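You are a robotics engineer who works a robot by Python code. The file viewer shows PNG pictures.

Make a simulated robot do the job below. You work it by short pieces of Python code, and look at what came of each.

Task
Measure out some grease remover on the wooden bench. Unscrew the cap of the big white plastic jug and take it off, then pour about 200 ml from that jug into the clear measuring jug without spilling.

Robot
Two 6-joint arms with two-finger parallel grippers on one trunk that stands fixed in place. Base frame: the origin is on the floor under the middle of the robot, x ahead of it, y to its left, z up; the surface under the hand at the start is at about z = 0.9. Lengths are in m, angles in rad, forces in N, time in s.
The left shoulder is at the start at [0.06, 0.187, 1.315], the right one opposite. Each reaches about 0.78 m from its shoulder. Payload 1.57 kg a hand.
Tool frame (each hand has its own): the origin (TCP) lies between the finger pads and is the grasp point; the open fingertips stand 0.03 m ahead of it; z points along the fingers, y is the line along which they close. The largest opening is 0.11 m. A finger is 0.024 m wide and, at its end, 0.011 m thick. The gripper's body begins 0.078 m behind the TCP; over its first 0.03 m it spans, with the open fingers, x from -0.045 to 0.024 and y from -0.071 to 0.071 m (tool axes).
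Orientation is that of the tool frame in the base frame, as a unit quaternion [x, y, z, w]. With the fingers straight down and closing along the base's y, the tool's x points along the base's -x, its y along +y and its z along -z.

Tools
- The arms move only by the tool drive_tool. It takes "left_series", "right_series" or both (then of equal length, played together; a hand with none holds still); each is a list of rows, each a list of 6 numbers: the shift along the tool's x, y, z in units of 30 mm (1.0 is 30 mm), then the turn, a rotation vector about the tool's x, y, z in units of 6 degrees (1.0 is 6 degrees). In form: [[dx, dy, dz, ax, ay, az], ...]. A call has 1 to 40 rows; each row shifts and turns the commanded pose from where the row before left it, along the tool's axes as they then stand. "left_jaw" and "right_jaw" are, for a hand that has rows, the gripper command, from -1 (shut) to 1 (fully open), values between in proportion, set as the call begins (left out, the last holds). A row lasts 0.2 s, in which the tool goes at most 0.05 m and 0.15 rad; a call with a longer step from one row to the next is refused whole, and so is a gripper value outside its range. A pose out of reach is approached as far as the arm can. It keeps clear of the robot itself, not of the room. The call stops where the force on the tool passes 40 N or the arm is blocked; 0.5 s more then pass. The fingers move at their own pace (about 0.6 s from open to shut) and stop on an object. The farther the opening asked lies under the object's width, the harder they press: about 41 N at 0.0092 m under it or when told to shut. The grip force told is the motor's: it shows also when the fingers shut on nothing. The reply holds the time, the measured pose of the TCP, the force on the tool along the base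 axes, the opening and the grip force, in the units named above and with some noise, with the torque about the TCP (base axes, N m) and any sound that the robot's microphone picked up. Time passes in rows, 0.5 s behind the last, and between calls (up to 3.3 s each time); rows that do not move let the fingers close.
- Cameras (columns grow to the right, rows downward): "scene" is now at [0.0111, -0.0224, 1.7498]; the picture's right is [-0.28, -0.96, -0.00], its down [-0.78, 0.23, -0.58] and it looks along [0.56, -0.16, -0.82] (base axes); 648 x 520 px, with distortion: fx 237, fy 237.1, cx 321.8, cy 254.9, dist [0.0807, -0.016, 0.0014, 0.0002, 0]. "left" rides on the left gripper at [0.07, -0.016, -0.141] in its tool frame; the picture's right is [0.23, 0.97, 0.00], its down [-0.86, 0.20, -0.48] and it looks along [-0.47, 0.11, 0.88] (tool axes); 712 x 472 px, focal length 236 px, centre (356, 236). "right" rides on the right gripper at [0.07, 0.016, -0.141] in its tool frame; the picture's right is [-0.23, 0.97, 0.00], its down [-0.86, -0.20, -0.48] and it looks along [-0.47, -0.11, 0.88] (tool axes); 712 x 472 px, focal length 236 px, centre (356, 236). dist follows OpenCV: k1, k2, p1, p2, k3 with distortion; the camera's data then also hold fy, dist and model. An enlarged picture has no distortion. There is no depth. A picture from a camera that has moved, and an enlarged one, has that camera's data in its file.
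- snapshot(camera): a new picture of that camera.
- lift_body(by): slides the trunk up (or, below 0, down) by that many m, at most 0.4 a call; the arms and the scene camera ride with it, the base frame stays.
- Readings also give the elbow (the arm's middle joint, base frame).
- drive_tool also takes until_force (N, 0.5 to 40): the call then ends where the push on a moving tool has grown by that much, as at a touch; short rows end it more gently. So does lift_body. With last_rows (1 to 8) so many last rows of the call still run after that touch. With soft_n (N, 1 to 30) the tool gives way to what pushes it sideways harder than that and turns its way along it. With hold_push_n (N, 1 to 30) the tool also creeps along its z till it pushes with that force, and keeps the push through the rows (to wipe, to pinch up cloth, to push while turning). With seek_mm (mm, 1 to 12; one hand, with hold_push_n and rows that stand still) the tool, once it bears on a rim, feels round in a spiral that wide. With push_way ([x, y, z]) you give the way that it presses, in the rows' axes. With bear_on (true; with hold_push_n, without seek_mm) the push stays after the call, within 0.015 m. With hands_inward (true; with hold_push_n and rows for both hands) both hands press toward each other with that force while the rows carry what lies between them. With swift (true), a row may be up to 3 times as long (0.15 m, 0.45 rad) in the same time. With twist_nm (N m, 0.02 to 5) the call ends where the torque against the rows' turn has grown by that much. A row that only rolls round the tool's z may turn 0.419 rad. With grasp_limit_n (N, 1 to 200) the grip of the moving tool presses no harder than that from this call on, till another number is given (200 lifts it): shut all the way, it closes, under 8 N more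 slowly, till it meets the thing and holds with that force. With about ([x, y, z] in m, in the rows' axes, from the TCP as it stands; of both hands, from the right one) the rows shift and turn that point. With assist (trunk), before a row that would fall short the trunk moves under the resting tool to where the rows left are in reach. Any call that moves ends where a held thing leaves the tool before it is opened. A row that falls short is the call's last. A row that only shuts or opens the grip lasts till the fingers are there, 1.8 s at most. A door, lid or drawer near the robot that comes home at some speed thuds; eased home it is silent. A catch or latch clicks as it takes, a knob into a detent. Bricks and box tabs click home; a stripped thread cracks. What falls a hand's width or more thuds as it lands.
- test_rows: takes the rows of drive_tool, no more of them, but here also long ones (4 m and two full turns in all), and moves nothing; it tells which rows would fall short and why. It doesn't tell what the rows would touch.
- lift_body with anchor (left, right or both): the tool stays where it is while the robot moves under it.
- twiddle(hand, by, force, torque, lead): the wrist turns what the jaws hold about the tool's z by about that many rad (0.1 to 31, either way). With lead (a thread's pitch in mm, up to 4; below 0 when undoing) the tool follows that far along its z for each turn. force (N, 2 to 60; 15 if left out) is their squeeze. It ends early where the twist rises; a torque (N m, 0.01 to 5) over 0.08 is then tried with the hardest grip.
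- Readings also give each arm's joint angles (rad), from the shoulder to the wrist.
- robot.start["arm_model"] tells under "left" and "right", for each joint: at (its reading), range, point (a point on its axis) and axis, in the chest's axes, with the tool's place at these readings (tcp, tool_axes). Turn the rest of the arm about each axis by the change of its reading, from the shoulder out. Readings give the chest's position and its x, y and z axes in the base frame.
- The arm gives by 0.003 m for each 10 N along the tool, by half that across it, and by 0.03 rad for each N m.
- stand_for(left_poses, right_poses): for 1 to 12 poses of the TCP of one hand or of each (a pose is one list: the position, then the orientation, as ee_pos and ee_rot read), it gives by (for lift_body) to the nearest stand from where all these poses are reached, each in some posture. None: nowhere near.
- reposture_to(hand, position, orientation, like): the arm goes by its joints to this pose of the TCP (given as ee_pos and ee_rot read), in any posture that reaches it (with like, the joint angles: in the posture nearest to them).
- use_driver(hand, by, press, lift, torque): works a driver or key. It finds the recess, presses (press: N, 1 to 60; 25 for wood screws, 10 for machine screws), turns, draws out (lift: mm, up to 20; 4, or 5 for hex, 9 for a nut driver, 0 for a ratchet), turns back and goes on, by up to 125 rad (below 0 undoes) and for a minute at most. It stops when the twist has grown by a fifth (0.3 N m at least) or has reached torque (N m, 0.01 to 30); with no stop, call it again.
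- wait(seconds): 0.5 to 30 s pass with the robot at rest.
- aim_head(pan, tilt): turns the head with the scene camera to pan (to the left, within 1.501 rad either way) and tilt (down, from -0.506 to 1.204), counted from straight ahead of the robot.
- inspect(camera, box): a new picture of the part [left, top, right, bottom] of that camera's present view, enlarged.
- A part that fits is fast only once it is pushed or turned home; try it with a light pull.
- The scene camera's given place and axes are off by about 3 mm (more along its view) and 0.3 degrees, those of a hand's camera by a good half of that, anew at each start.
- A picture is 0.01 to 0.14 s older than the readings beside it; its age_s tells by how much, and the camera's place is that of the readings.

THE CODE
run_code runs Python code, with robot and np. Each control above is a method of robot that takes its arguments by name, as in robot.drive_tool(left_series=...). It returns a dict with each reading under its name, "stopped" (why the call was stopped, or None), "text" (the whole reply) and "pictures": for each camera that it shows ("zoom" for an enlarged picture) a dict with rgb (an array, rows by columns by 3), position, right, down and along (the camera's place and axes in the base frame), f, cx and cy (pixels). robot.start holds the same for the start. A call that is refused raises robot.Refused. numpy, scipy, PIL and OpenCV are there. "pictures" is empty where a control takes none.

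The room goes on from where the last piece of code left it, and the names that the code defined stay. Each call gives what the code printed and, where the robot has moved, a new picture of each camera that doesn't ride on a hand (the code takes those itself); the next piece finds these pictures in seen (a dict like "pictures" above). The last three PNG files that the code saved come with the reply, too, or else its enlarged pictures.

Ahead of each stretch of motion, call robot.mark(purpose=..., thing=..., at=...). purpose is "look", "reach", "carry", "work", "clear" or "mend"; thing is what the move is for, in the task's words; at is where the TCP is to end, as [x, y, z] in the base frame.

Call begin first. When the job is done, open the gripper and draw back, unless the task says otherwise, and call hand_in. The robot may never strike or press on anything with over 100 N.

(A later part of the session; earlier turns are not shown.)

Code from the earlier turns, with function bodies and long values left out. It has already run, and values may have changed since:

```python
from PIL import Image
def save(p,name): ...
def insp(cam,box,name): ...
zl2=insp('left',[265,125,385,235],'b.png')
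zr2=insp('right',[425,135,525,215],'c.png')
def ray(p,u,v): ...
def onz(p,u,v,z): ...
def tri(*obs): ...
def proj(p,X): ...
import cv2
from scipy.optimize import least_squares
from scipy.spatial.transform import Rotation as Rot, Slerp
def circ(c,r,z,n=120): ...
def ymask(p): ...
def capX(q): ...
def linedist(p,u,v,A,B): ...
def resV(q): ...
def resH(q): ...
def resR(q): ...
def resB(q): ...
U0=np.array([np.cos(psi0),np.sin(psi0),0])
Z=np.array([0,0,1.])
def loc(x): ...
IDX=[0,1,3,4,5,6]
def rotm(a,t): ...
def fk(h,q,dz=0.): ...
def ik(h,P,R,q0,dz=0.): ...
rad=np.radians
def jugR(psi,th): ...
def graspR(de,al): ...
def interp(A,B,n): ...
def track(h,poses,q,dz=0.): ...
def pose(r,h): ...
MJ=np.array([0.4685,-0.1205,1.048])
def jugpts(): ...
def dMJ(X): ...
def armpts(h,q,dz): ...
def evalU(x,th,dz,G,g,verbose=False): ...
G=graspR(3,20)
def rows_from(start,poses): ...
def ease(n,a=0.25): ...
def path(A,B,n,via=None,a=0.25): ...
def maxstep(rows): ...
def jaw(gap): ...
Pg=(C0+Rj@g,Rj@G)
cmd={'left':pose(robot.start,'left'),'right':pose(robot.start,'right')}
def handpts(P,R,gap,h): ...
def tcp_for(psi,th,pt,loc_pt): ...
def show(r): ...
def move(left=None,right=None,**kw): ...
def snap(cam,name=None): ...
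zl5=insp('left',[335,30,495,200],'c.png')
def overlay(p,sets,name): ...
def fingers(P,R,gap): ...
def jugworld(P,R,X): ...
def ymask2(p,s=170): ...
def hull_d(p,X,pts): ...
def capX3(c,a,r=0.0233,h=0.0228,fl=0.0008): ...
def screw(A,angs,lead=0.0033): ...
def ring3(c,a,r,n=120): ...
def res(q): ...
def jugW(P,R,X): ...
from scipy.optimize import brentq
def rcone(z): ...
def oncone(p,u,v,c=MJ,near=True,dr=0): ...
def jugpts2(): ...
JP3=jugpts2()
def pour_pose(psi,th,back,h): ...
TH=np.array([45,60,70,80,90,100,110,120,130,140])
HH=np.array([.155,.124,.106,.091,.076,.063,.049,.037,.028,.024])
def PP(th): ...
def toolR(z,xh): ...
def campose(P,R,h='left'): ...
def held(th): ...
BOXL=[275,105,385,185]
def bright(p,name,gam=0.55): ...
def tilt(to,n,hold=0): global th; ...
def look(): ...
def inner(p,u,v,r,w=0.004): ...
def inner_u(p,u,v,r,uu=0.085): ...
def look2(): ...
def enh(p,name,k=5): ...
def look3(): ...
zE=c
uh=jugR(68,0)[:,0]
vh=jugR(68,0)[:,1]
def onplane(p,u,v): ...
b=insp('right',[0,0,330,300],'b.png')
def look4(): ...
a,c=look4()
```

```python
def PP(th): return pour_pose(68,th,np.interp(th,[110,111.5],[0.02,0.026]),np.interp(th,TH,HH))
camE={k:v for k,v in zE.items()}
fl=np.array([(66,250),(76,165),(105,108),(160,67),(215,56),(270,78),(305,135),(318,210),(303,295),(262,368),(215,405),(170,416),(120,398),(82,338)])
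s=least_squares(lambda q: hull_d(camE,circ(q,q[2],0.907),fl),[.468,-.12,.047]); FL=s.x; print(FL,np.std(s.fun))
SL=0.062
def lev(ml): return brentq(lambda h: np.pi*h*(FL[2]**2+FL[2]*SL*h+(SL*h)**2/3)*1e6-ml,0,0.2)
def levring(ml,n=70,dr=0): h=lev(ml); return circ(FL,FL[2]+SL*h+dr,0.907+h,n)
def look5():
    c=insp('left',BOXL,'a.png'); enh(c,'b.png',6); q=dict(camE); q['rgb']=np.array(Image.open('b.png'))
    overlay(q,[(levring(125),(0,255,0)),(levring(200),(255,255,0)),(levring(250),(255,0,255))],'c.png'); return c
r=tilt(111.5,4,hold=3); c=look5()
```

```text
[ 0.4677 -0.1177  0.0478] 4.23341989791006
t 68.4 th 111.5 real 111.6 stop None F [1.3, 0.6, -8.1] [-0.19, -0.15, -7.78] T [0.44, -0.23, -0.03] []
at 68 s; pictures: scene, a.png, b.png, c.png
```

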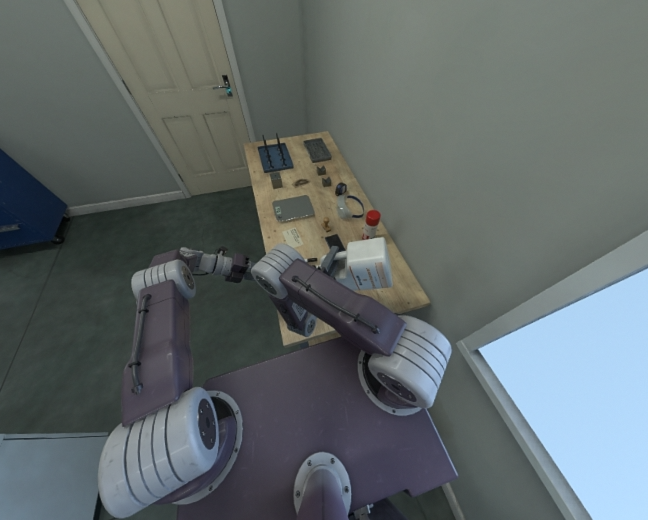

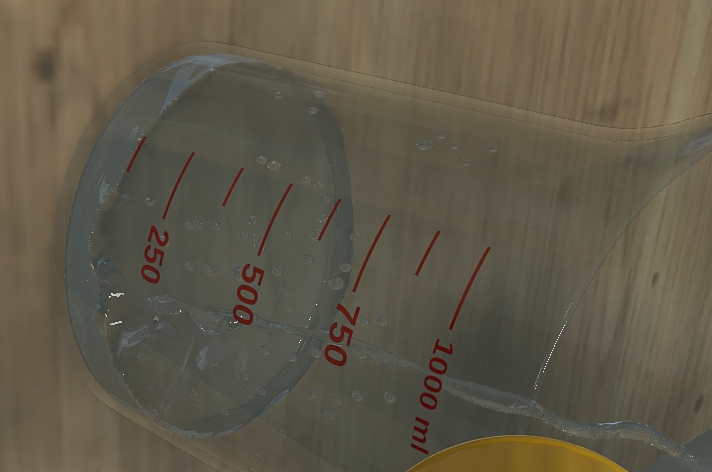

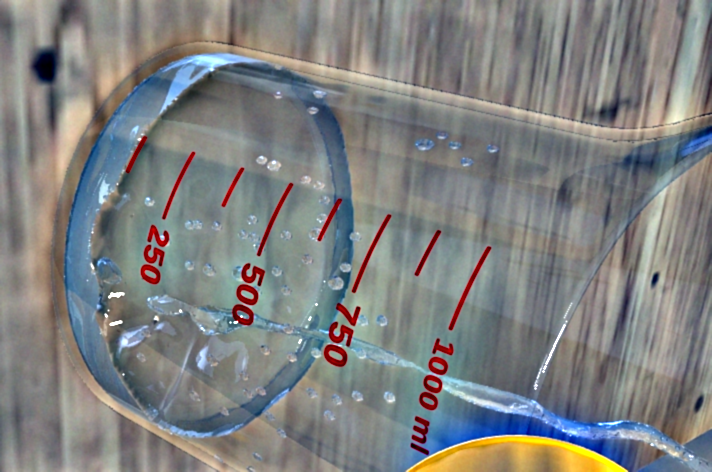

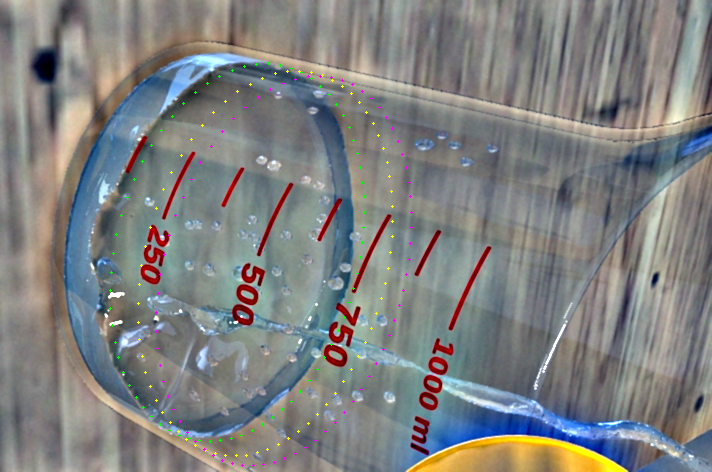

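```python
from scipy.ndimage import map_coordinates, gaussian_filter1d
MLS=np.arange(20,320,2.)
def arcs(a0,a1):
    t=np.radians(np.linspace(a0,a1,60)); out=[]
    for ml in MLS:
        h=lev(ml); rr_=FL[2]+SL*h; out.append(proj(camE,np.stack([FL[0]+rr_*np.cos(t),FL[1]+rr_*np.sin(t),np.full(60,0.907+h)],1)))
    return np.array(out)
AN=arcs(20,115); AF=arcs(200,290)
def chroma(p):
    g_=cv2.GaussianBlur(p['rgb'].astype(np.float32),(0,0),1); return np.log((g_[...,2]+5)/(g_[...,0]+5))
def level(p):
    d=chroma(p)-chroma(zE); out=[]
    for A_ in (AN,AF):
        prof=np.median(map_coordinates(d,[A_[...,1],A_[...,0]],order=1,mode='nearest'),1); gr=gaussian_filter1d(prof,3,order=1); k=20+np.argmin(gr[20:-5]); out.append(float(MLS[k]))
    return out
e0=level(c); print('previous',e0)
good=90<=e0[0]<=130
tnow=71.7; hist=[]
for i in range(8):
    c=insp('left',BOXL,'x.png'); e=level(c); hist.append(c); print(tnow,e)
    if (good and e[0]>=188) or tnow>(79 if good else 74): break
    w_=0.5 if (good and e[0]>170) else 1.2
    r=robot.wait(seconds=w_); tnow=r['t']; print('   ',r.get('right_mean force'),r['right_force'])
def PP(th): return pour_pose(68,th,0.026,np.interp(th,TH,HH))
r=tilt(100,6,hold=8); c=look5(); print(level(c))
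```

```text
previous [90.0, 106.0]
71.7 [120.0, 144.0]
    [0.24, -0.06, -7.38] [0.5, 0.6, -7.6]
73.2 [196.0, 146.0]
t 76.3 th 100 real 100.2 stop None F [0.8, 0.4, -6.4] [0.02, -0.14, -7.49] T [0.46, -0.18, 0.01] []
[172.0, 158.0]
at 76 s; pictures: scene, a.png, b.png, c.png
```

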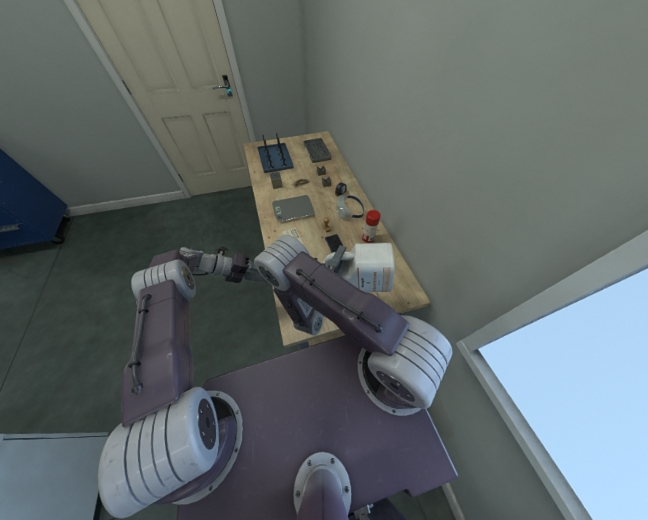

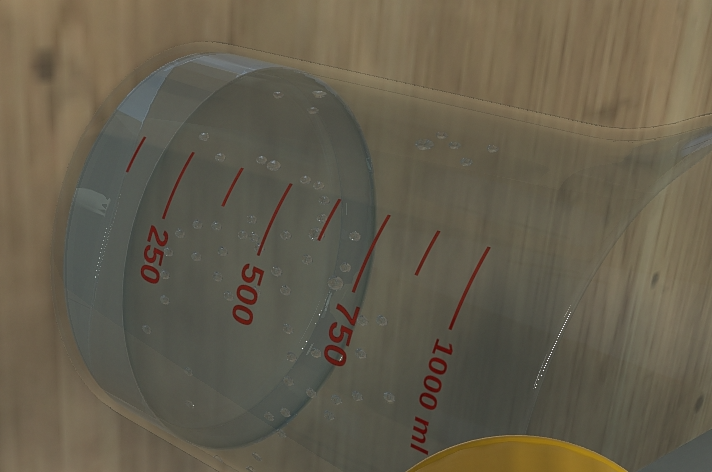

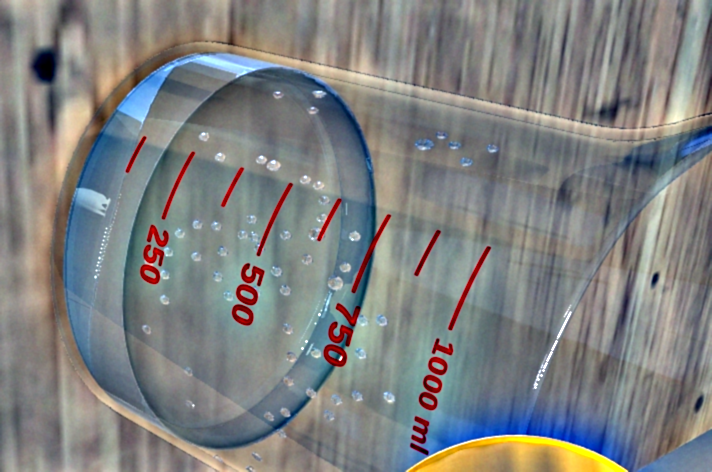

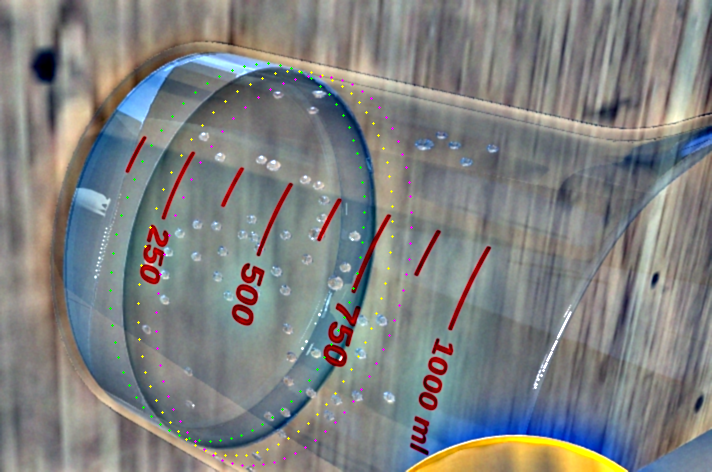

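```python
cs=[insp('left',BOXL,'x.png') for i in range(4)]; cam=dict(cs[-1])
for k in('position','right','down','along'): cam[k]=np.mean([p[k] for p in cs+[zE]+hist],0)
print([level(p) for p in cs])
def markpts(p):
    g_=p['rgb'].astype(int); m=((g_[...,0]-g_[...,1]>28)&(g_[...,1]<62)).astype(np.uint8); n,l,st,cen=cv2.connectedComponentsWithStats(m)
    ref=[(136,154),(177,185),(232,187),(273,219),(329,219),(370,253),(427,253),(468,288)]
    return np.array([cen[1:][np.argmin(np.linalg.norm(cen[1:]-q,axis=1)+100*(st[1:,4]<30))] for q in ref])
mk=markpts(cam); print(mk.round(1).tolist())
im=Image.fromarray(np.clip((cam['rgb'].astype(float)-40)*3,0,255).astype(np.uint8)).crop((40,30,440,470)).resize((1000,1100),Image.BICUBIC); im.save('a.png')
zt_=insp('left',[280,115,340,160],'b.png'); enh(zt_,'c.png',6)
print(robot.snapshot(camera='left')['text'])
```

```text
[[170.0, 158.0], [172.0, 158.0], [172.0, 158.0], [172.0, 158.0]]
[[135.1, 153.8], [176.7, 184.5], [231.7, 186.5], [273.2, 218.1], [328.7, 218.7], [369.5, 252.8], [426.7, 252.3], [467.6, 288.2]]
taken
at 76 s; pictures: a.png, b.png, c.png
```

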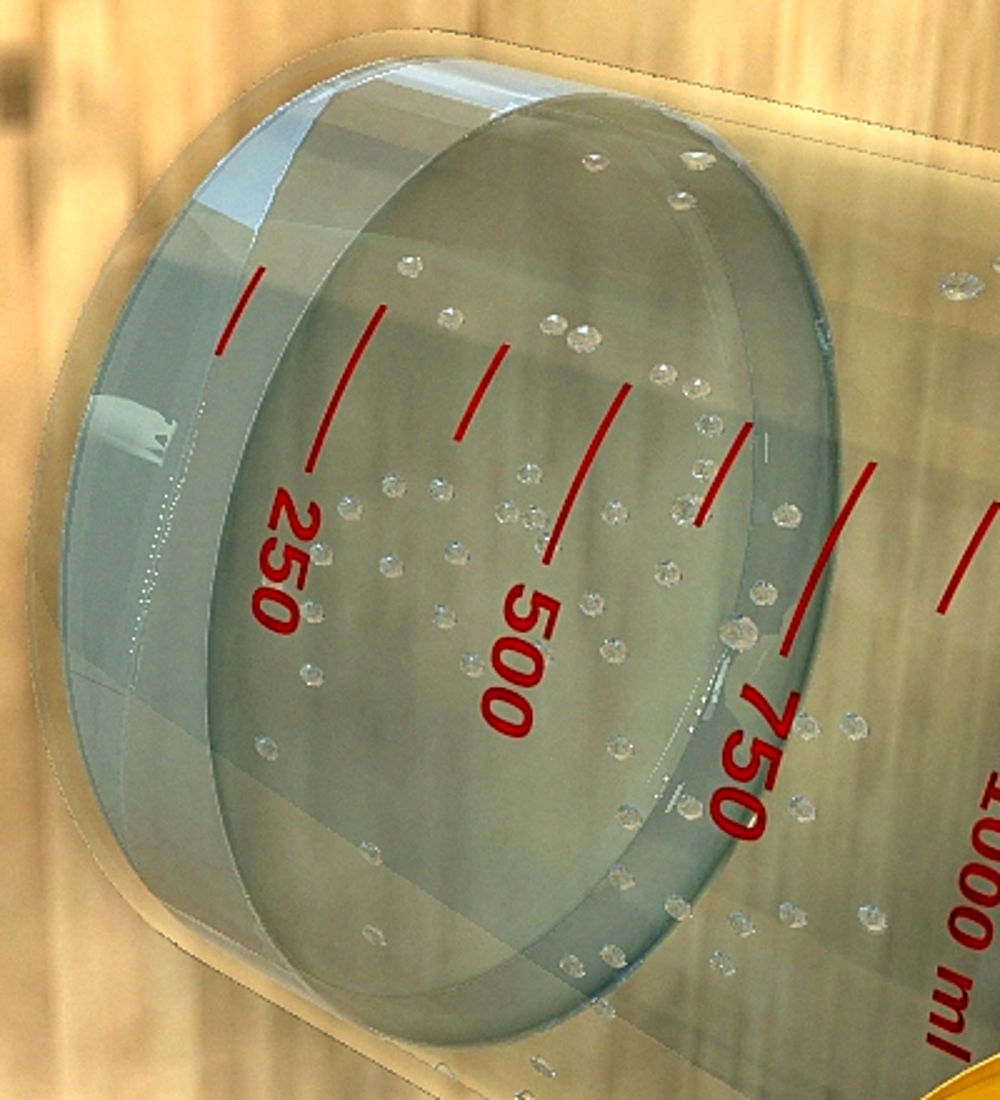

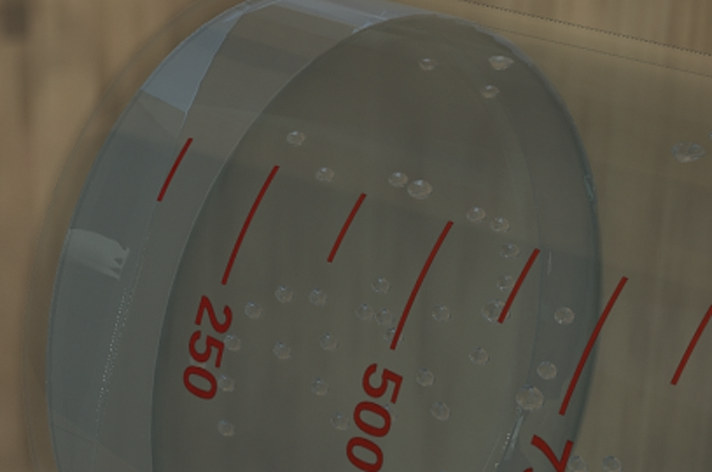

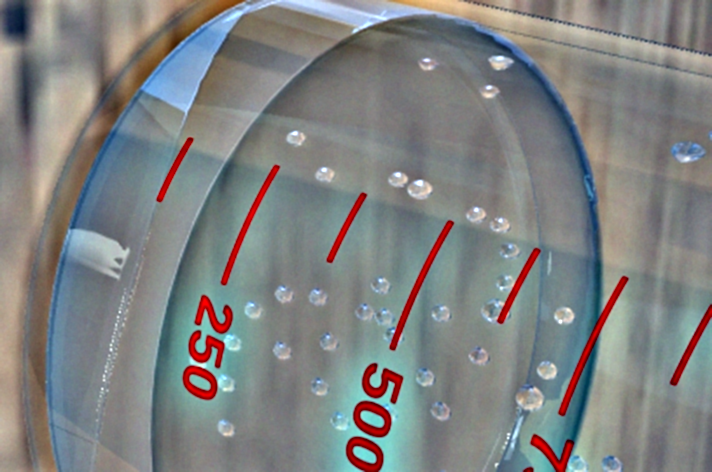

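```python
robot.mark(purpose='work',thing='pour from the big white plastic jug into the clear measuring jug',at=[float(v) for v in PP(112)[0]])
ths=[100.6,102,103.8,105.6,107.2,108.6,109.7,110.6,111.3,111.8,112,112,112,112]
r=move(right=[PP(t) for t in ths]); th=112; t0=r['t']-1.1; tnow=r['t']; print(r['stopped'])
for i in range(8):
    c=insp('left',BOXL,'x.png'); e=level(c); hist.append(c); pred=168+8.5*(tnow-t0); est=np.median([e[0]+4,e[1]+10,pred]); print(tnow,e,round(pred),round(est))
    if est>=192 or pred>208: break
    r=robot.wait(seconds=0.5); tnow=r['t']
r=tilt(100,6,hold=8); c=look5(); print(level(c))
im=Image.fromarray(np.clip((c['rgb'].astype(float)-40)*3,0,255).astype(np.uint8)).crop((40,30,440,470)).resize((1000,1100),Image.BICUBIC); im.save('a.png')
enh(hist[-1],'b.png',5)
```

```text
None
79.3 [176.0, 180.0] 177 180
80.0 [182.0, 184.0] 183 186
80.8 [184.0, 186.0] 190 190
81.5 [192.0, 192.0] 196 196
t 84.6 th 100 real 100.3 stop None F [0.1, -0.4, -6.8] [-0.06, -0.23, -7.26] T [0.39, -0.18, 0.01] []
[192.0, 194.0]
at 85 s; pictures: scene, c.png, a.png, b.png
```

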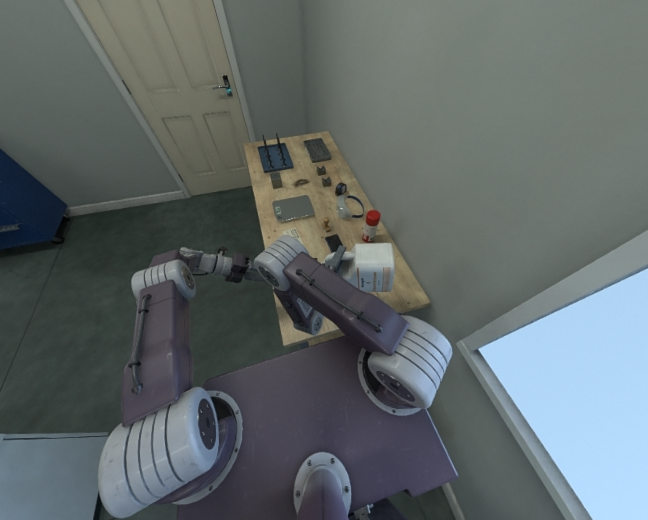

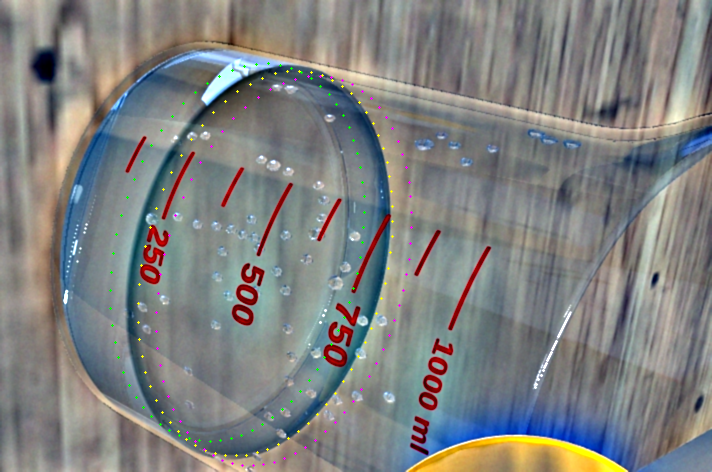

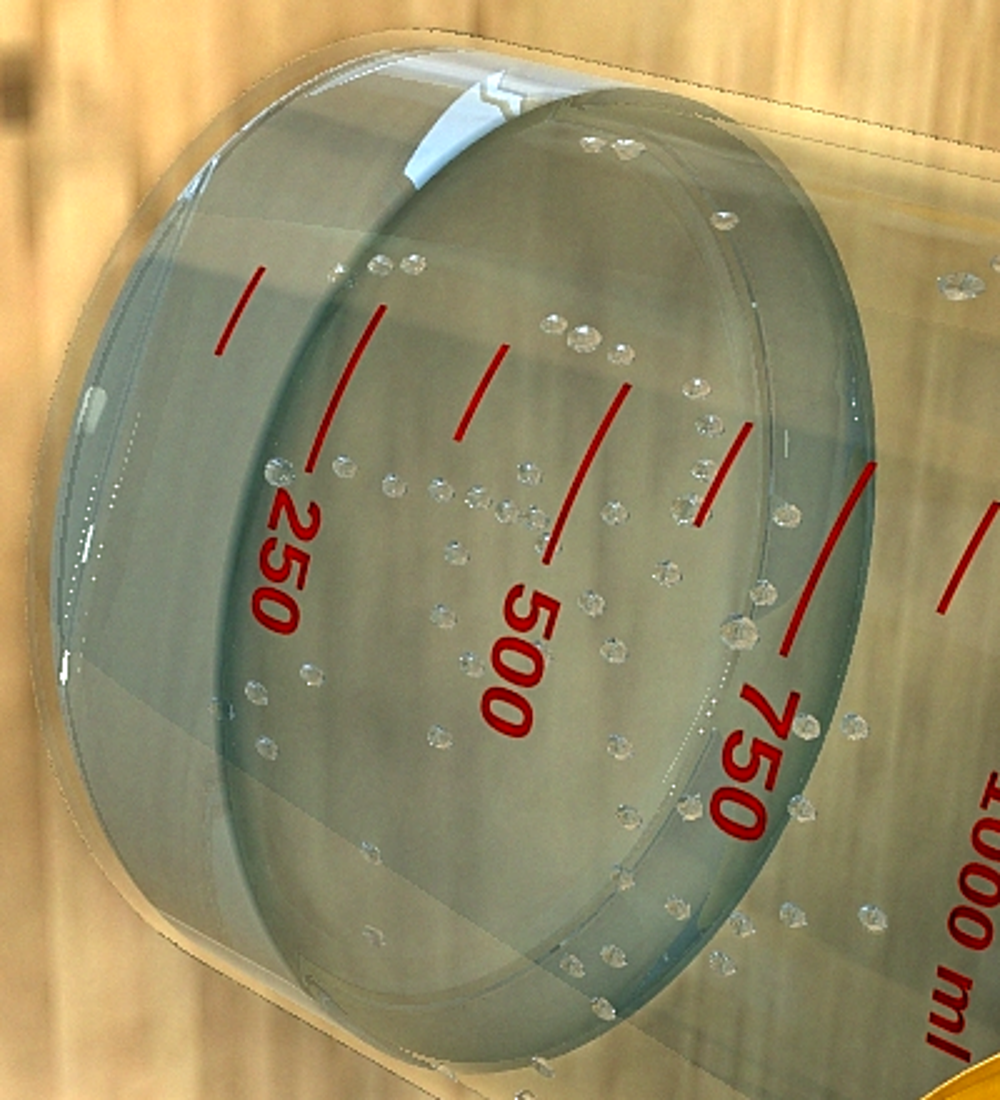

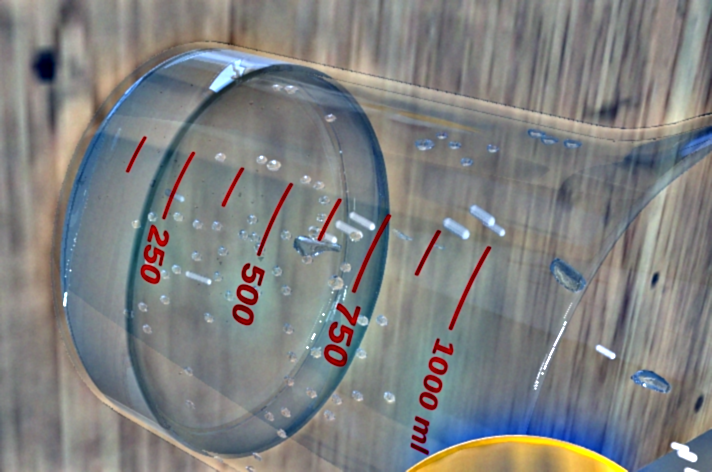

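```python
from scipy.interpolate import CubicSpline, PchipInterpolator
from scipy.spatial.transform import RotationSpline
Pdown=(Pg[0]-0.004*U0,Pg[1])
keys=[cmd['right'],PP(70),(np.array([0.437,-0.335,1.205]),jugR(48,38)@G),(np.array([0.466,-0.44,1.16]),jugR(20,9)@G),(Pdown[0]+[0,0,0.012],Pdown[1])]
ks=np.array([0,0.24,0.52,0.8,1.0]); sp=PchipInterpolator(ks,[k[0] for k in keys])
eul=PchipInterpolator(ks,[Rot.from_matrix(k[1]@G.T).as_rotvec() for k in keys])
N=32; pr=[(sp(min(t,1)),Rot.from_rotvec(eul(min(t,1))).as_matrix()@G) for t in ease(N,0.2)]
qR=np.array(r['right_joint angles'])[IDX]; tr=track('right',pr,qR,.12); print(maxstep(rows_from(cmd['right'],pr)))
for i in range(1,N,2):
    X=jugW(*pr[i],JP3); can=np.hypot(np.maximum(np.linalg.norm(X[:,:2]-[0.704,-0.473],axis=1)-0.034,0),np.maximum(X[:,2]-1.085,0)).min()
    print(i,pr[i][0],np.round(tr[i][0],2),'m %.2f zmin %.3f mj %.3f arm-mj %.3f can %.3f ymin %.3f'%(tr[i][2].min(),X[:,2].min(),dMJ(X),dMJ(armpts('right',tr[i][0],.12)),can,X[:,1].min()))
print(robot.test_rows(right_series=rows_from(cmd['right'],pr))['text'])
a=insp('left',[215,75,505,255],'a.png'); bright(a,'a.png',0.7); b=insp('right',[0,80,330,360],'b.png')
```

```text
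(np.float64(0.0181), np.float64(0.113))
1 [ 0.4367 -0.2125  1.2113] [-0.6   1.36  2.12 -1.82  1.64 -1.38] m 0.37 zmin 1.055 mj 0.017 arm-mj 0.169 can 0.255 ymin -0.401
3 [ 0.4328 -0.2165  1.2102] [-0.59  1.34  2.17 -1.85  1.63 -1.27] m 0.38 zmin 1.054 mj 0.016 arm-mj 0.173 can 0.255 ymin -0.396
5 [ 0.4276 -0.2252  1.2086] [-0.56  1.32  2.24 -1.91  1.62 -1.1 ] m 0.33 zmin 1.043 mj 0.014 arm-mj 0.178 can 0.255 ymin -0.397
7 [ 0.4236 -0.2389  1.207 ] [-0.51  1.3   2.31 -1.99  1.62 -0.9 ] m 0.26 zmin 1.021 mj 0.014 arm-mj 0.184 can 0.254 ymin -0.407
9 [ 0.4229 -0.2551  1.2062] [-0.43  1.27  2.35 -2.05  1.61 -0.75] m 0.22 zmin 1.003 mj 0.021 arm-mj 0.189 can 0.251 ymin -0.417
11 [ 0.4255 -0.2763  1.2058] [-0.35  1.23  2.35 -2.09  1.57 -0.64] m 0.21 zmin 0.990 mj 0.028 arm-mj 0.195 can 0.246 ymin -0.427
13 [ 0.4302 -0.3015  1.2056] [-0.26  1.18  2.33 -2.11  1.49 -0.56] m 0.24 zmin 0.983 mj 0.038 arm-mj 0.201 can 0.232 ymin -0.436
15 [ 0.4356 -0.3282  1.2052] [-0.17  1.13  2.29 -2.13  1.41 -0.49] m 0.28 zmin 0.981 mj 0.052 arm-mj 0.209 can 0.208 ymin -0.445
17 [ 0.4417 -0.3564  1.2019] [-0.08  1.12  2.22 -2.13  1.36 -0.4 ] m 0.34 zmin 0.980 mj 0.070 arm-mj 0.216 can 0.176 ymin -0.455
19 [ 0.4496 -0.3884  1.191 ] [-0.    1.15  2.1  -2.09  1.29 -0.32] m 0.47 zmin 0.978 mj 0.100 arm-mj 0.217 can 0.134 ymin -0.468
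21 [ 0.4585 -0.4191  1.1751] [ 0.07  1.2   1.94 -2.04  1.22 -0.26] m 0.62 zmin 0.974 mj 0.136 arm-mj 0.211 can 0.093 ymin -0.484
23 [ 0.4673 -0.4432  1.157 ] [ 0.12  1.27  1.79 -2.    1.19 -0.23] m 0.77 zmin 0.968 mj 0.168 arm-mj 0.201 can 0.063 ymin -0.501
25 [ 0.4762 -0.462   1.1314] [ 0.16  1.37  1.63 -1.98  1.16 -0.21] m 0.85 zmin 0.951 mj 0.193 arm-mj 0.182 can 0.042 ymin -0.516
27 [ 0.4833 -0.4742  1.1056] [ 0.19  1.48  1.48 -1.97  1.14 -0.21] m 0.87 zmin 0.932 mj 0.210 arm-mj 0.161 can 0.031 ymin -0.528
29 [ 0.4876 -0.4803  1.0885] [ 0.2   1.55  1.37 -1.96  1.13 -0.22] m 0.88 zmin 0.917 mj 0.217 arm-mj 0.148 can 0.026 ymin -0.534
31 [ 0.4891 -0.4821  1.0827] [ 0.2   1.57  1.34 -1.95  1.12 -0.23] m 0.88 zmin 0.912 mj 0.220 arm-mj 0.144 can 0.024 ymin -0.536
every row is in reach
at 85 s; pictures: scene, a.png, b.png
```

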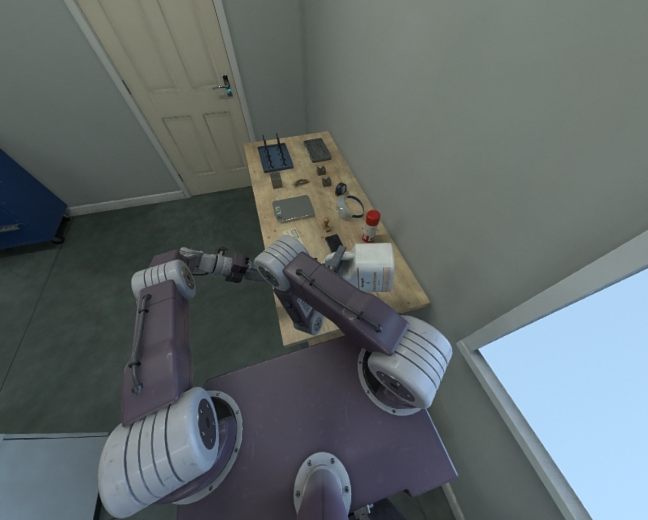

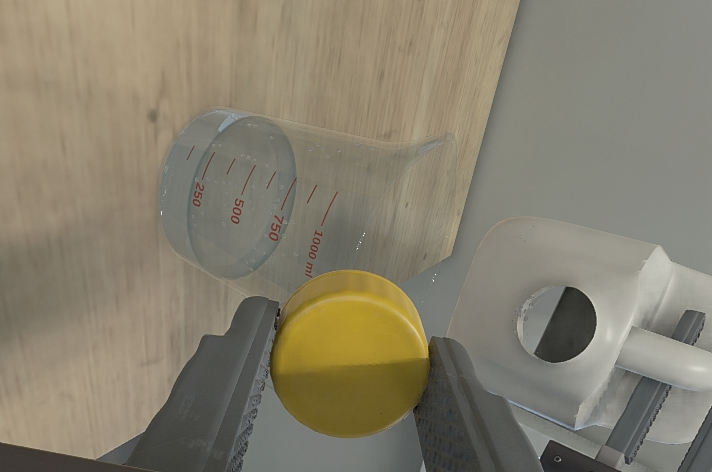

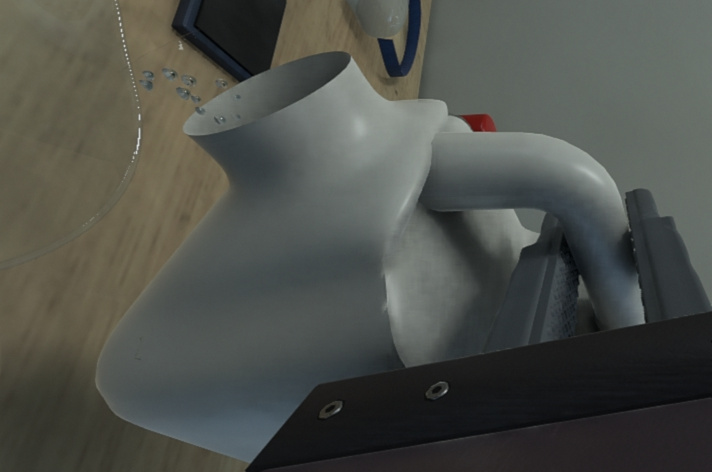

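```python
robot.mark(purpose='carry',thing='big white plastic jug',at=[float(v) for v in Pdown[0]])
r=move(right=pr); show(r)
if not r['stopped']:
    A_=cmd['right']; r=move(right=[(A_[0]-Z*d,A_[1]) for d in(0.003,0.006,0.008,0.010,0.0115,0.013)],until_force=7); show(r)
R11=snap('right','a.png'); a=insp('left',[250,80,480,250],'b.png')
```

```text
t 91.3 stopped None
  left [0.5037 0.0507 1.116 ] dP [-1.3  0.7  1. ] dR [-0.1 -0.  -0. ] F [-0.1, 0.4, 0.8] T [-0.01, 0.03, 0.0] gap 0.0463 41.0 [0.14, 1.543, 0.0, 0.86, 0.97, 1.353, 2.302]
  right [ 0.489  -0.4814  1.0844] dP [-0.1  0.7  1.7] dR [-1.2  1.2 -0.1] F [-0.8, 0.1, -7.3] T [-0.12, 0.48, 0.0] gap 0.0243 41.7 [0.194, 1.566, 0.0, 1.36, -1.95, 1.15, -0.236]
t 93.2 stopped stopped in row 6 (right hand): the force on the tool changed by as much as was asked; the commanded pose now lies on the row's line, as far along as the tool got
  left [0.5028 0.0503 1.1164] dP [-2.2  0.3  1.4] dR [-0.1  0.   0.1] F [0.5, -0.2, 0.6] T [0.0, 0.03, 0.0] gap 0.0463 40.2 [0.14, 1.545, 0.0, 0.857, 0.97, 1.354, 2.304]
  right [ 0.4894 -0.481   1.076 ] dP [0. 0. 0.] dR [0. 0. 0.] F [0.8, 0.4, -4.5] T [0.12, -0.02, 0.08] gap 0.0243 41.4 [0.192, 1.6, 0.0, 1.318, -1.95, 1.147, -0.227]
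at 93 s; pictures: scene, a.png, b.png
```

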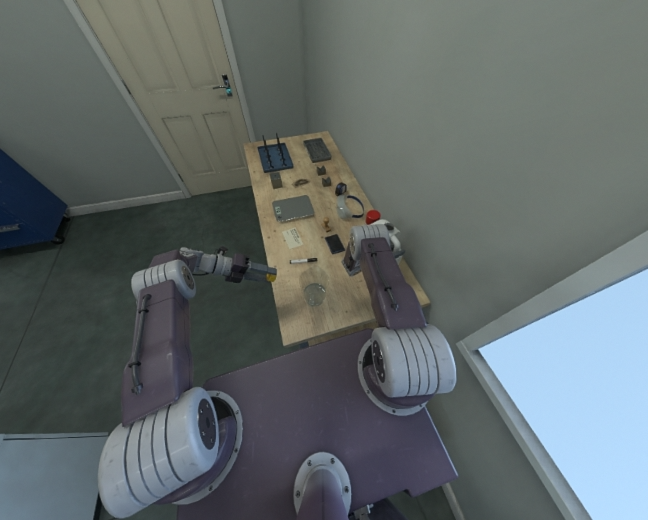

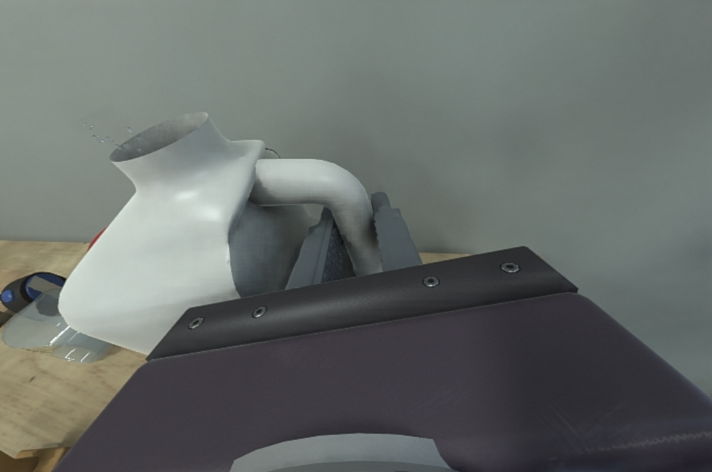

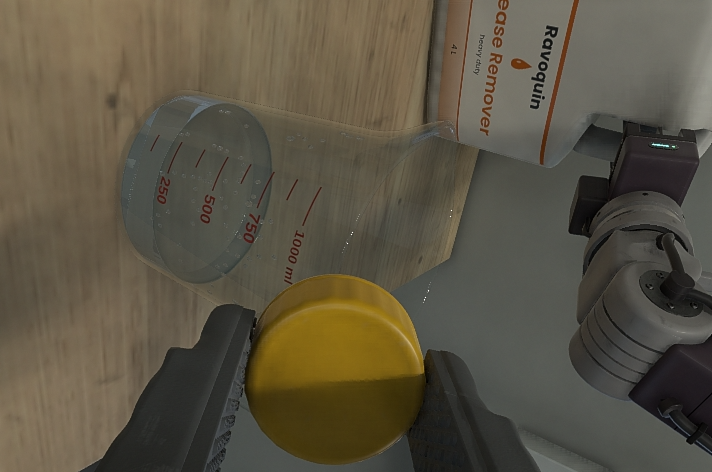

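```python
print(np.degrees(Rot.from_matrix(cmd['right'][1]@Pg[1].T).as_rotvec()))
B_=(np.r_[cmd['right'][0][:2]-0.003*U0[:2],1.072],Pg[1])
r=move(right=path(cmd['right'],B_,3)+[B_]*2); show(r); print(r.get('right_mean force'))
print('mj handle bend',tri((zl5,215,115),(zr2,495,92),(zl2,482,72)),'tip',tri((zl5,330,26),(zr2,332,58)))
```

```text
[-0.9945  0.3819  0.0161]
t 94.4 stopped None
  left [0.5024 0.0505 1.1167] dP [-2.6  0.5  1.7] dR [-0.1 -0.  -0. ] F [-0.6, 0.1, -1.5] T [-0.01, -0.02, 0.0] gap 0.0463 40.7 [0.14, 1.545, 0.0, 0.855, 0.97, 1.354, 2.306]
  right [ 0.4855 -0.4817  1.0724] dP [-1.  -0.   0.4] dR [-0.5 -0.5  0. ] F [1.2, -1.7, 2.0] T [-0.28, -0.18, -0.06] gap 0.0243 41.4 [0.201, 1.6, 0.0, 1.337, -1.974, 1.147, -0.19]
[0.67, -0.32, 0.69]
mj handle bend (array([ 0.3815, -0.0815,  1.0333]), [0.0022, 0.001, 0.0016]) tip (array([ 0.3833, -0.0852,  0.9232]), [0.0008, 0.0008])
at 94 s; pictures: scene
```

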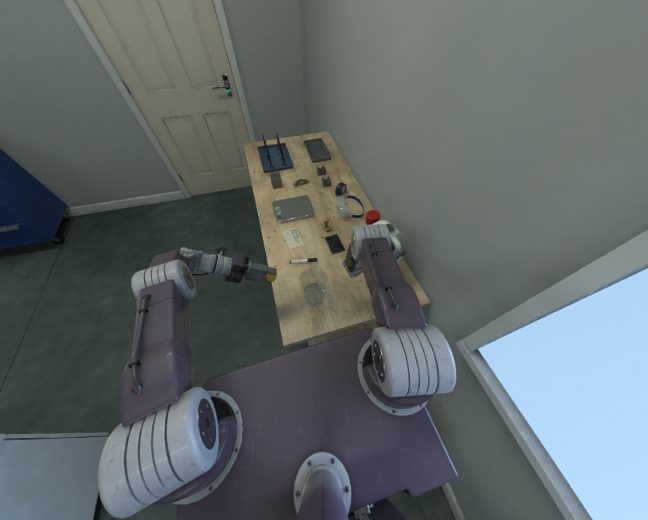

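```python
A_=cmd['right']; zt=A_[1][:,2]
Rend=(np.array([0.435,-0.405,1.15]),jugR(12.6,0)@graspR(3,33))
robot.mark(purpose='clear',thing='big white plastic jug',at=[float(v) for v in Rend[0]])
r=move(right=[A_],right_jaw=jaw(0.042)); show(r)
ps=[(A_[0]-zt*d,A_[1]) for d in(0.004,0.013,0.025,0.038,0.051)]
M_=ps[-1]; sl=Slerp([0,1],Rot.from_matrix([M_[1],Rend[1]])); via=M_[0]-0.035*zt
ps+=[((1-t)**2*M_[0]+2*t*(1-t)*via+t*t*Rend[0],sl(t).as_matrix()) for t in(0.19,0.39,0.59,0.77,0.92,1.0)]
if r['right_finger_gap']>0.038:
    r=move(right=ps); show(r)
R12=snap('right','a.png')
HND=np.vstack([np.linspace([0.382,-0.083,0.92],[0.382,-0.083,1.035],20),np.linspace([0.382,-0.083,1.035],[0.418,-0.097,1.038],8)])
Lput=(np.array([0.368,0.003,0.903+0.0228+0.0105+0.010]),toolR([0,0,-1],[np.cos(rad(243)),np.sin(rad(243)),0]))
pl=path(cmd['left'],Lput,16,via=[0.36,0.03,1.09]); qL=np.array(r['left_joint angles'])[IDX]; tl=track('left',pl,qL,.12); AR=armpts('right',np.array(r['right_joint angles'])[IDX],.12)
for i in range(1,16,2):
    HL=handpts(*pl[i],0.066,'left'); B=armpts('left',tl[i][0],.12)
    print(i,pl[i][0],np.round(tl[i][0],2),'m %.2f mj %.3f handle %.3f arms %.3f'%(tl[i][2].min(),dMJ(HL),np.linalg.norm(HL[:,None]-HND[None],axis=2).min()-0.011,np.linalg.norm(AR[:,None]-B[None],axis=2).min()))
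print(maxstep(rows_from(cmd['left'],pl)),robot.test_rows(left_series=rows_from(cmd['left'],pl))['text'])
zb=insp('scene',[255,240,375,350],'b.png'); overlay(zb,[(circ(Lput[0],0.0235,0.903,30),(255,0,0))],'b.png')
```

```text
t 95.3 stopped None
  left [0.5018 0.0507 1.1168] dP [-3.2  0.7  1.8] dR [-0.1 -0.  -0. ] F [-0.5, 0.2, -0.1] T [0.02, 0.02, -0.03] gap 0.0463 40.9 [0.14, 1.546, 0.0, 0.853, 0.97, 1.356, 2.306]
  right [ 0.4854 -0.482   1.0725] dP [-1.1 -0.3  0.5] dR [-0.5 -0.5 -0.1] F [0.5, 0.0, -0.1] T [0.0, -0.01, 0.01] gap 0.0422 0.2 [0.201, 1.6, 0.0, 1.333, -1.97, 1.145, -0.192]
t 98.0 stopped None
  left [0.5019 0.0509 1.1167] dP [-3.1  0.9  1.7] dR [-0.1 -0.  -0. ] F [0.0, 0.8, 0.1] T [0.0, 0.04, 0.02] gap 0.0463 40.6 [0.14, 1.546, 0.0, 0.852, 0.97, 1.356, 2.307]
  right [ 0.4333 -0.4062  1.1478] dP [-1.7 -1.2 -2.2] dR [ 0.6 -0.8  0. ] F [0.4, 0.4, -0.3] T [0.01, 0.01, 0.0] gap 0.0422 0.0 [0.077, 1.108, 0.0, 1.99, -1.904, 0.972, -0.03]
1 [0.4932 0.0483 1.1127] [0.12 1.55 0.83 0.93 1.36 2.27] m 0.65 mj 0.098 handle 0.135 arms 0.375
3 [0.4609 0.0431 1.1034] [0.07 1.46 1.02 0.83 1.26 2.04] m 0.74 mj 0.084 handle 0.114 arms 0.361
5 [0.4253 0.0359 1.0851] [-0.03  1.37  1.21  0.72  1.09  1.8 ] m 0.91 mj 0.078 handle 0.084 arms 0.337
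7 [0.3982 0.0283 1.0603] [-0.14  1.31  1.37  0.63  0.88  1.6 ] m 1.13 mj 0.079 handle 0.072 arms 0.319
9 [0.3797 0.0202 1.0289] [-0.27  1.31  1.48  0.55  0.64  1.45] m 1.08 mj 0.070 handle 0.078 arms 0.296
11 [0.3696 0.0118 0.9909] [-0.4   1.35  1.54  0.44  0.39  1.37] m 1.03 mj 0.043 handle 0.064 arms 0.256
13 [0.3676 0.0052 0.9581] [-0.51  1.43  1.53  0.2   0.21  1.48] m 1.04 mj 0.023 handle 0.043 arms 0.233
15 [0.368  0.003  0.9463] [-0.54  1.47  1.52 -0.    0.16  1.64] m 1.05 mj 0.020 handle 0.035 arms 0.227
(np.float64(0.0209), np.float64(0.172)) every row is in reach
at 98 s; pictures: scene, a.png, b.png
```

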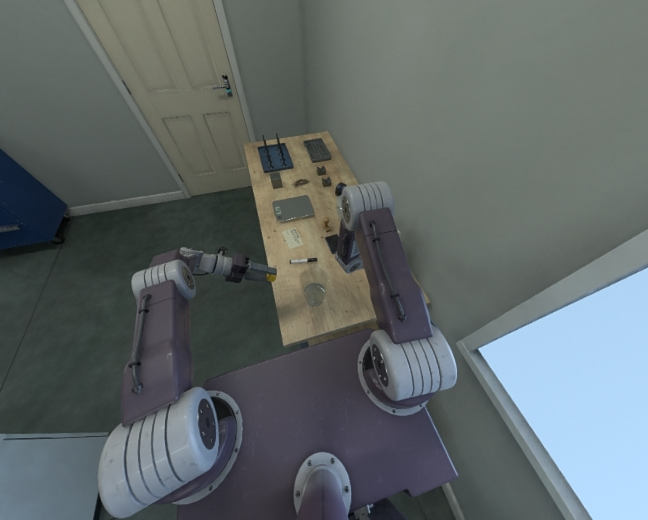

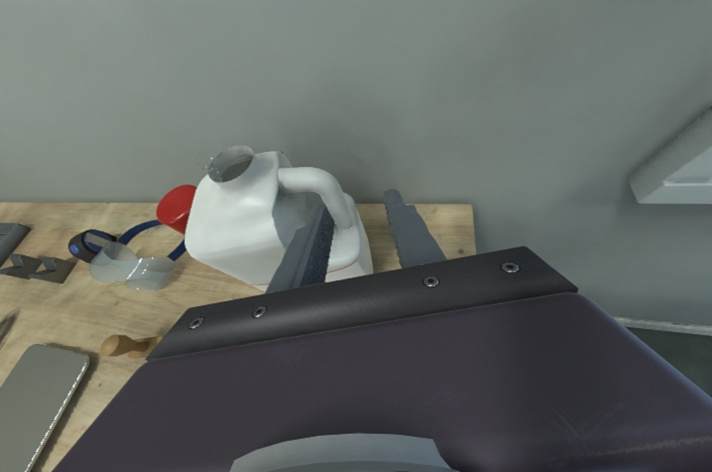

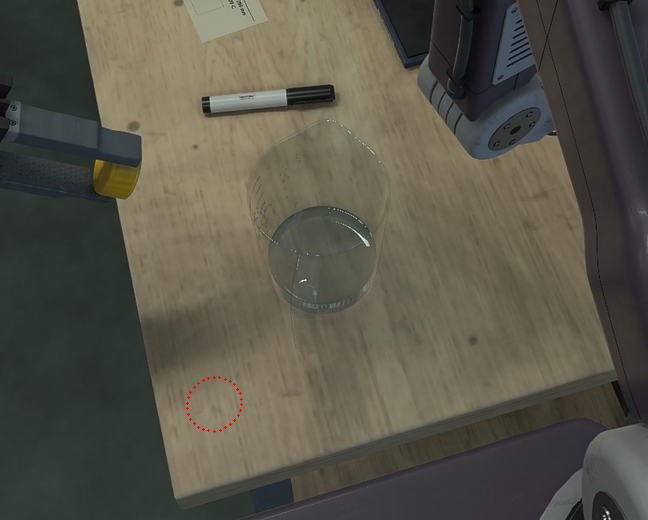

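```python
Lput=(np.array([0.364,0.002,0.903+0.0228+0.0105+0.010]),toolR([0,0,-1],[np.cos(rad(247)),np.sin(rad(247)),0]))
N=23; pp=path(cmd['left'],Lput,N,via=[0.35,0.02,1.10]); po=path(cmd['left'],Lput,18,a=0.2); po=po+[po[-1]]*5
pl=[(a_[0],b_[1]) for a_,b_ in zip(pp,po)]; tl=track('left',pl,qL,.12)
cl_=[(dMJ(handpts(*p,0.066,'left')),np.linalg.norm(handpts(*p,0.066,'left')[:,None]-HND[None],axis=2).min()-0.011) for p in pl]
ms=maxstep(rows_from(cmd['left'],pl)); tt=robot.test_rows(left_series=rows_from(cmd['left'],pl))['text']; print(np.min(cl_,0),ms,tt,np.round(tl[-1][0],2))
if ms[1]<0.15 and np.min(cl_)>0.018 and 'every row' in tt:
    robot.mark(purpose='carry',thing='cap of the big white plastic jug',at=[0.364,0.002,0.936])
    r=move(left=pl); show(r)
    if not r['stopped']:
        A_=cmd['left']; r=move(left=[(A_[0]-Z*d,A_[1]) for d in(0.003,0.0055,0.0075,0.009,0.0105,0.012,0.0135,0.015)],until_force=3); show(r)
    a=snap('left','a.png'); zb=insp('scene',[255,260,355,350],'b.png')
```

```text
[0.0224 0.0365] (np.float64(0.0152), np.float64(0.139)) every row is in reach [-0.55  1.47  1.53 -0.    0.15  1.72]
t 103.6 stopped None
  left [0.3633 0.0028 0.9471] dP [-0.7  0.8  0.8] dR [-0.  0. -0.] F [0.8, -0.1, -0.2] T [-0.01, 0.01, 0.0] gap 0.0463 41.2 [-0.55, 1.45, 0.0, 1.567, -0.017, 0.119, 1.737]
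  right [ 0.4334 -0.4071  1.1482] dP [-1.6 -2.1 -1.8] dR [ 0.6 -0.8  0. ] F [-0.1, 0.8, -0.1] T [-0.01, -0.01, -0.03] gap 0.0422 0.1 [0.075, 1.11, 0.0, 1.986, -1.902, 0.974, -0.031]
t 106.0 stopped stopped in row 8 (left hand): the force on the tool changed by as much as was asked; the commanded pose now lies on the row's line, as far along as the tool got
  left [0.3628 0.0028 0.9346] dP [0. 0. 0.] dR [0. 0. 0.] F [0.5, 0.2, -0.6] T [-0.02, 0.03, 0.02] gap 0.0463 41.0 [-0.548, 1.496, 0.0, 1.518, -0.021, 0.122, 1.738]
  right [ 0.4335 -0.4072  1.1481] dP [-1.5 -2.2 -1.9] dR [ 0.6 -0.8  0. ] F [0.3, -0.1, 0.3] T [0.0, 0.0, -0.01] gap 0.0422 0.0 [0.075, 1.11, 0.0, 1.988, -1.902, 0.974, -0.031]
at 106 s; pictures: scene, a.png, b.png
```

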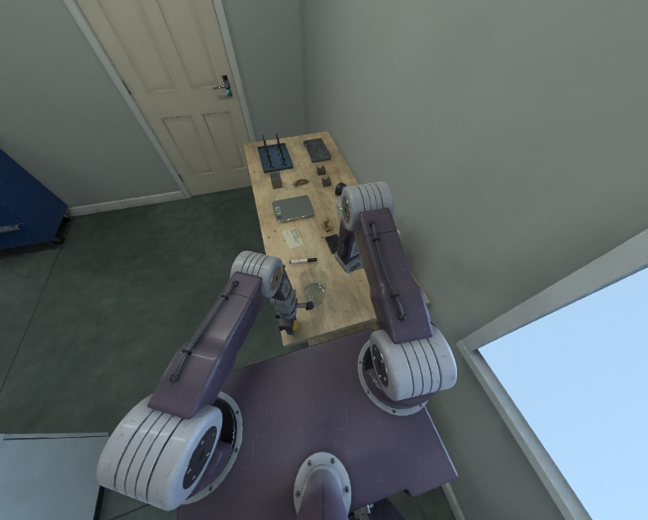

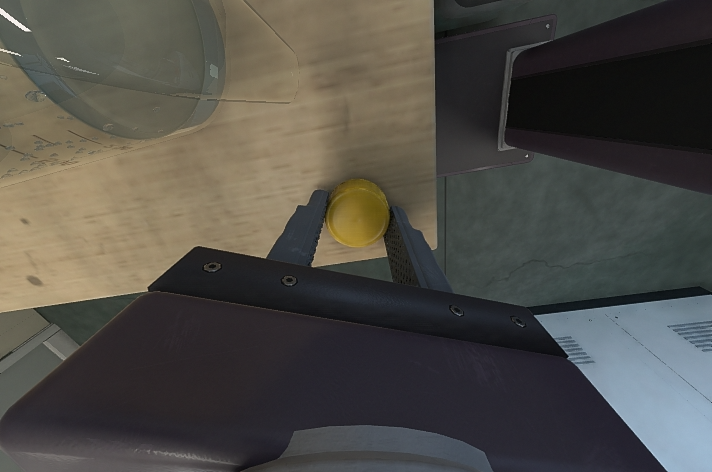

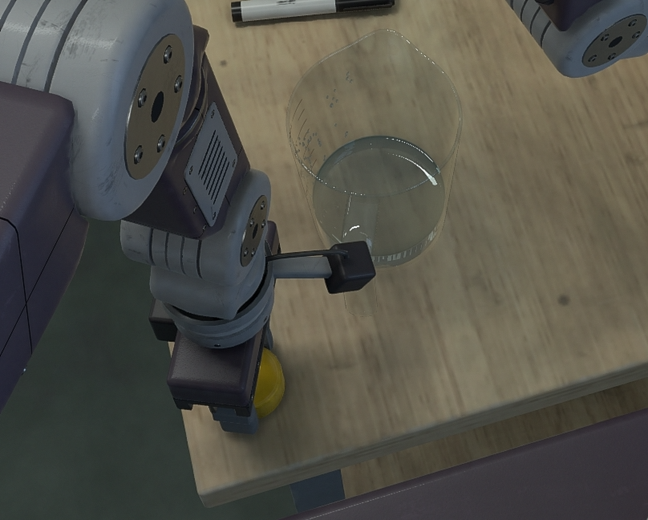

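```python
A_=cmd['left']; B_=(A_[0]+[0.01,0.05,0.17],A_[1])
robot.mark(purpose='clear',thing='cap of the big white plastic jug',at=[float(v) for v in B_[0]])
r=move(left=[A_],left_jaw=jaw(0.068)); show(r)
if r['left_finger_gap']>0.06:
    r=move(left=path(A_,B_,9,via=A_[0]+[0,0,0.11])); show(r)
zb=insp('scene',[255,190,430,350],'a.png')
overlay(zb,[(circ(MJ,0.0595,1.0478,40),(0,0,255))],'a.png')
Lf=snap('left','b.png'); zr_=insp('right',[140,120,420,300],'c.png')
overlay(zr_,[(circ([0.5581,-0.4644],0.0212,1.155,40),(255,0,0)),(circ([0.7039,-0.4727],0.03,1.08,40),(0,255,0))],'c.png')
```

```text
t 106.6 stopped None
  left [0.3627 0.003  0.9342] dP [-0.1  0.2 -0.4] dR [0. 0. 0.] F [0.3, 0.0, -0.2] T [0.02, -0.02, 0.02] gap 0.0683 0.0 [-0.548, 1.496, 0.0, 1.522, -0.023, 0.122, 1.74]
  right [ 0.4336 -0.4071  1.1481] dP [-1.4 -2.1 -1.9] dR [ 0.6 -0.8  0. ] F [-0.3, -0.2, 0.5] T [0.0, -0.02, 0.04] gap 0.0422 0.1 [0.075, 1.11, 0.0, 1.986, -1.901, 0.974, -0.031]
t 108.8 stopped None
  left [0.3719 0.0534 1.1039] dP [-0.9  0.6 -0.7] dR [-0.1 -0.1  0. ] F [0.5, -0.1, 0.6] T [0.0, -0.02, 0.04] gap 0.0683 0.0 [-0.405, 0.908, 0.0, 1.998, 0.003, 0.23, 1.571]
  right [ 0.4335 -0.4068  1.1483] dP [-1.5 -1.8 -1.7] dR [ 0.6 -0.8  0. ] F [-0.1, -0.4, 0.0] T [0.01, -0.02, -0.01] gap 0.0422 0.0 [0.075, 1.11, 0.0, 1.986, -1.901, 0.974, -0.031]
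at 109 s; pictures: scene, a.png, b.png, c.png
```

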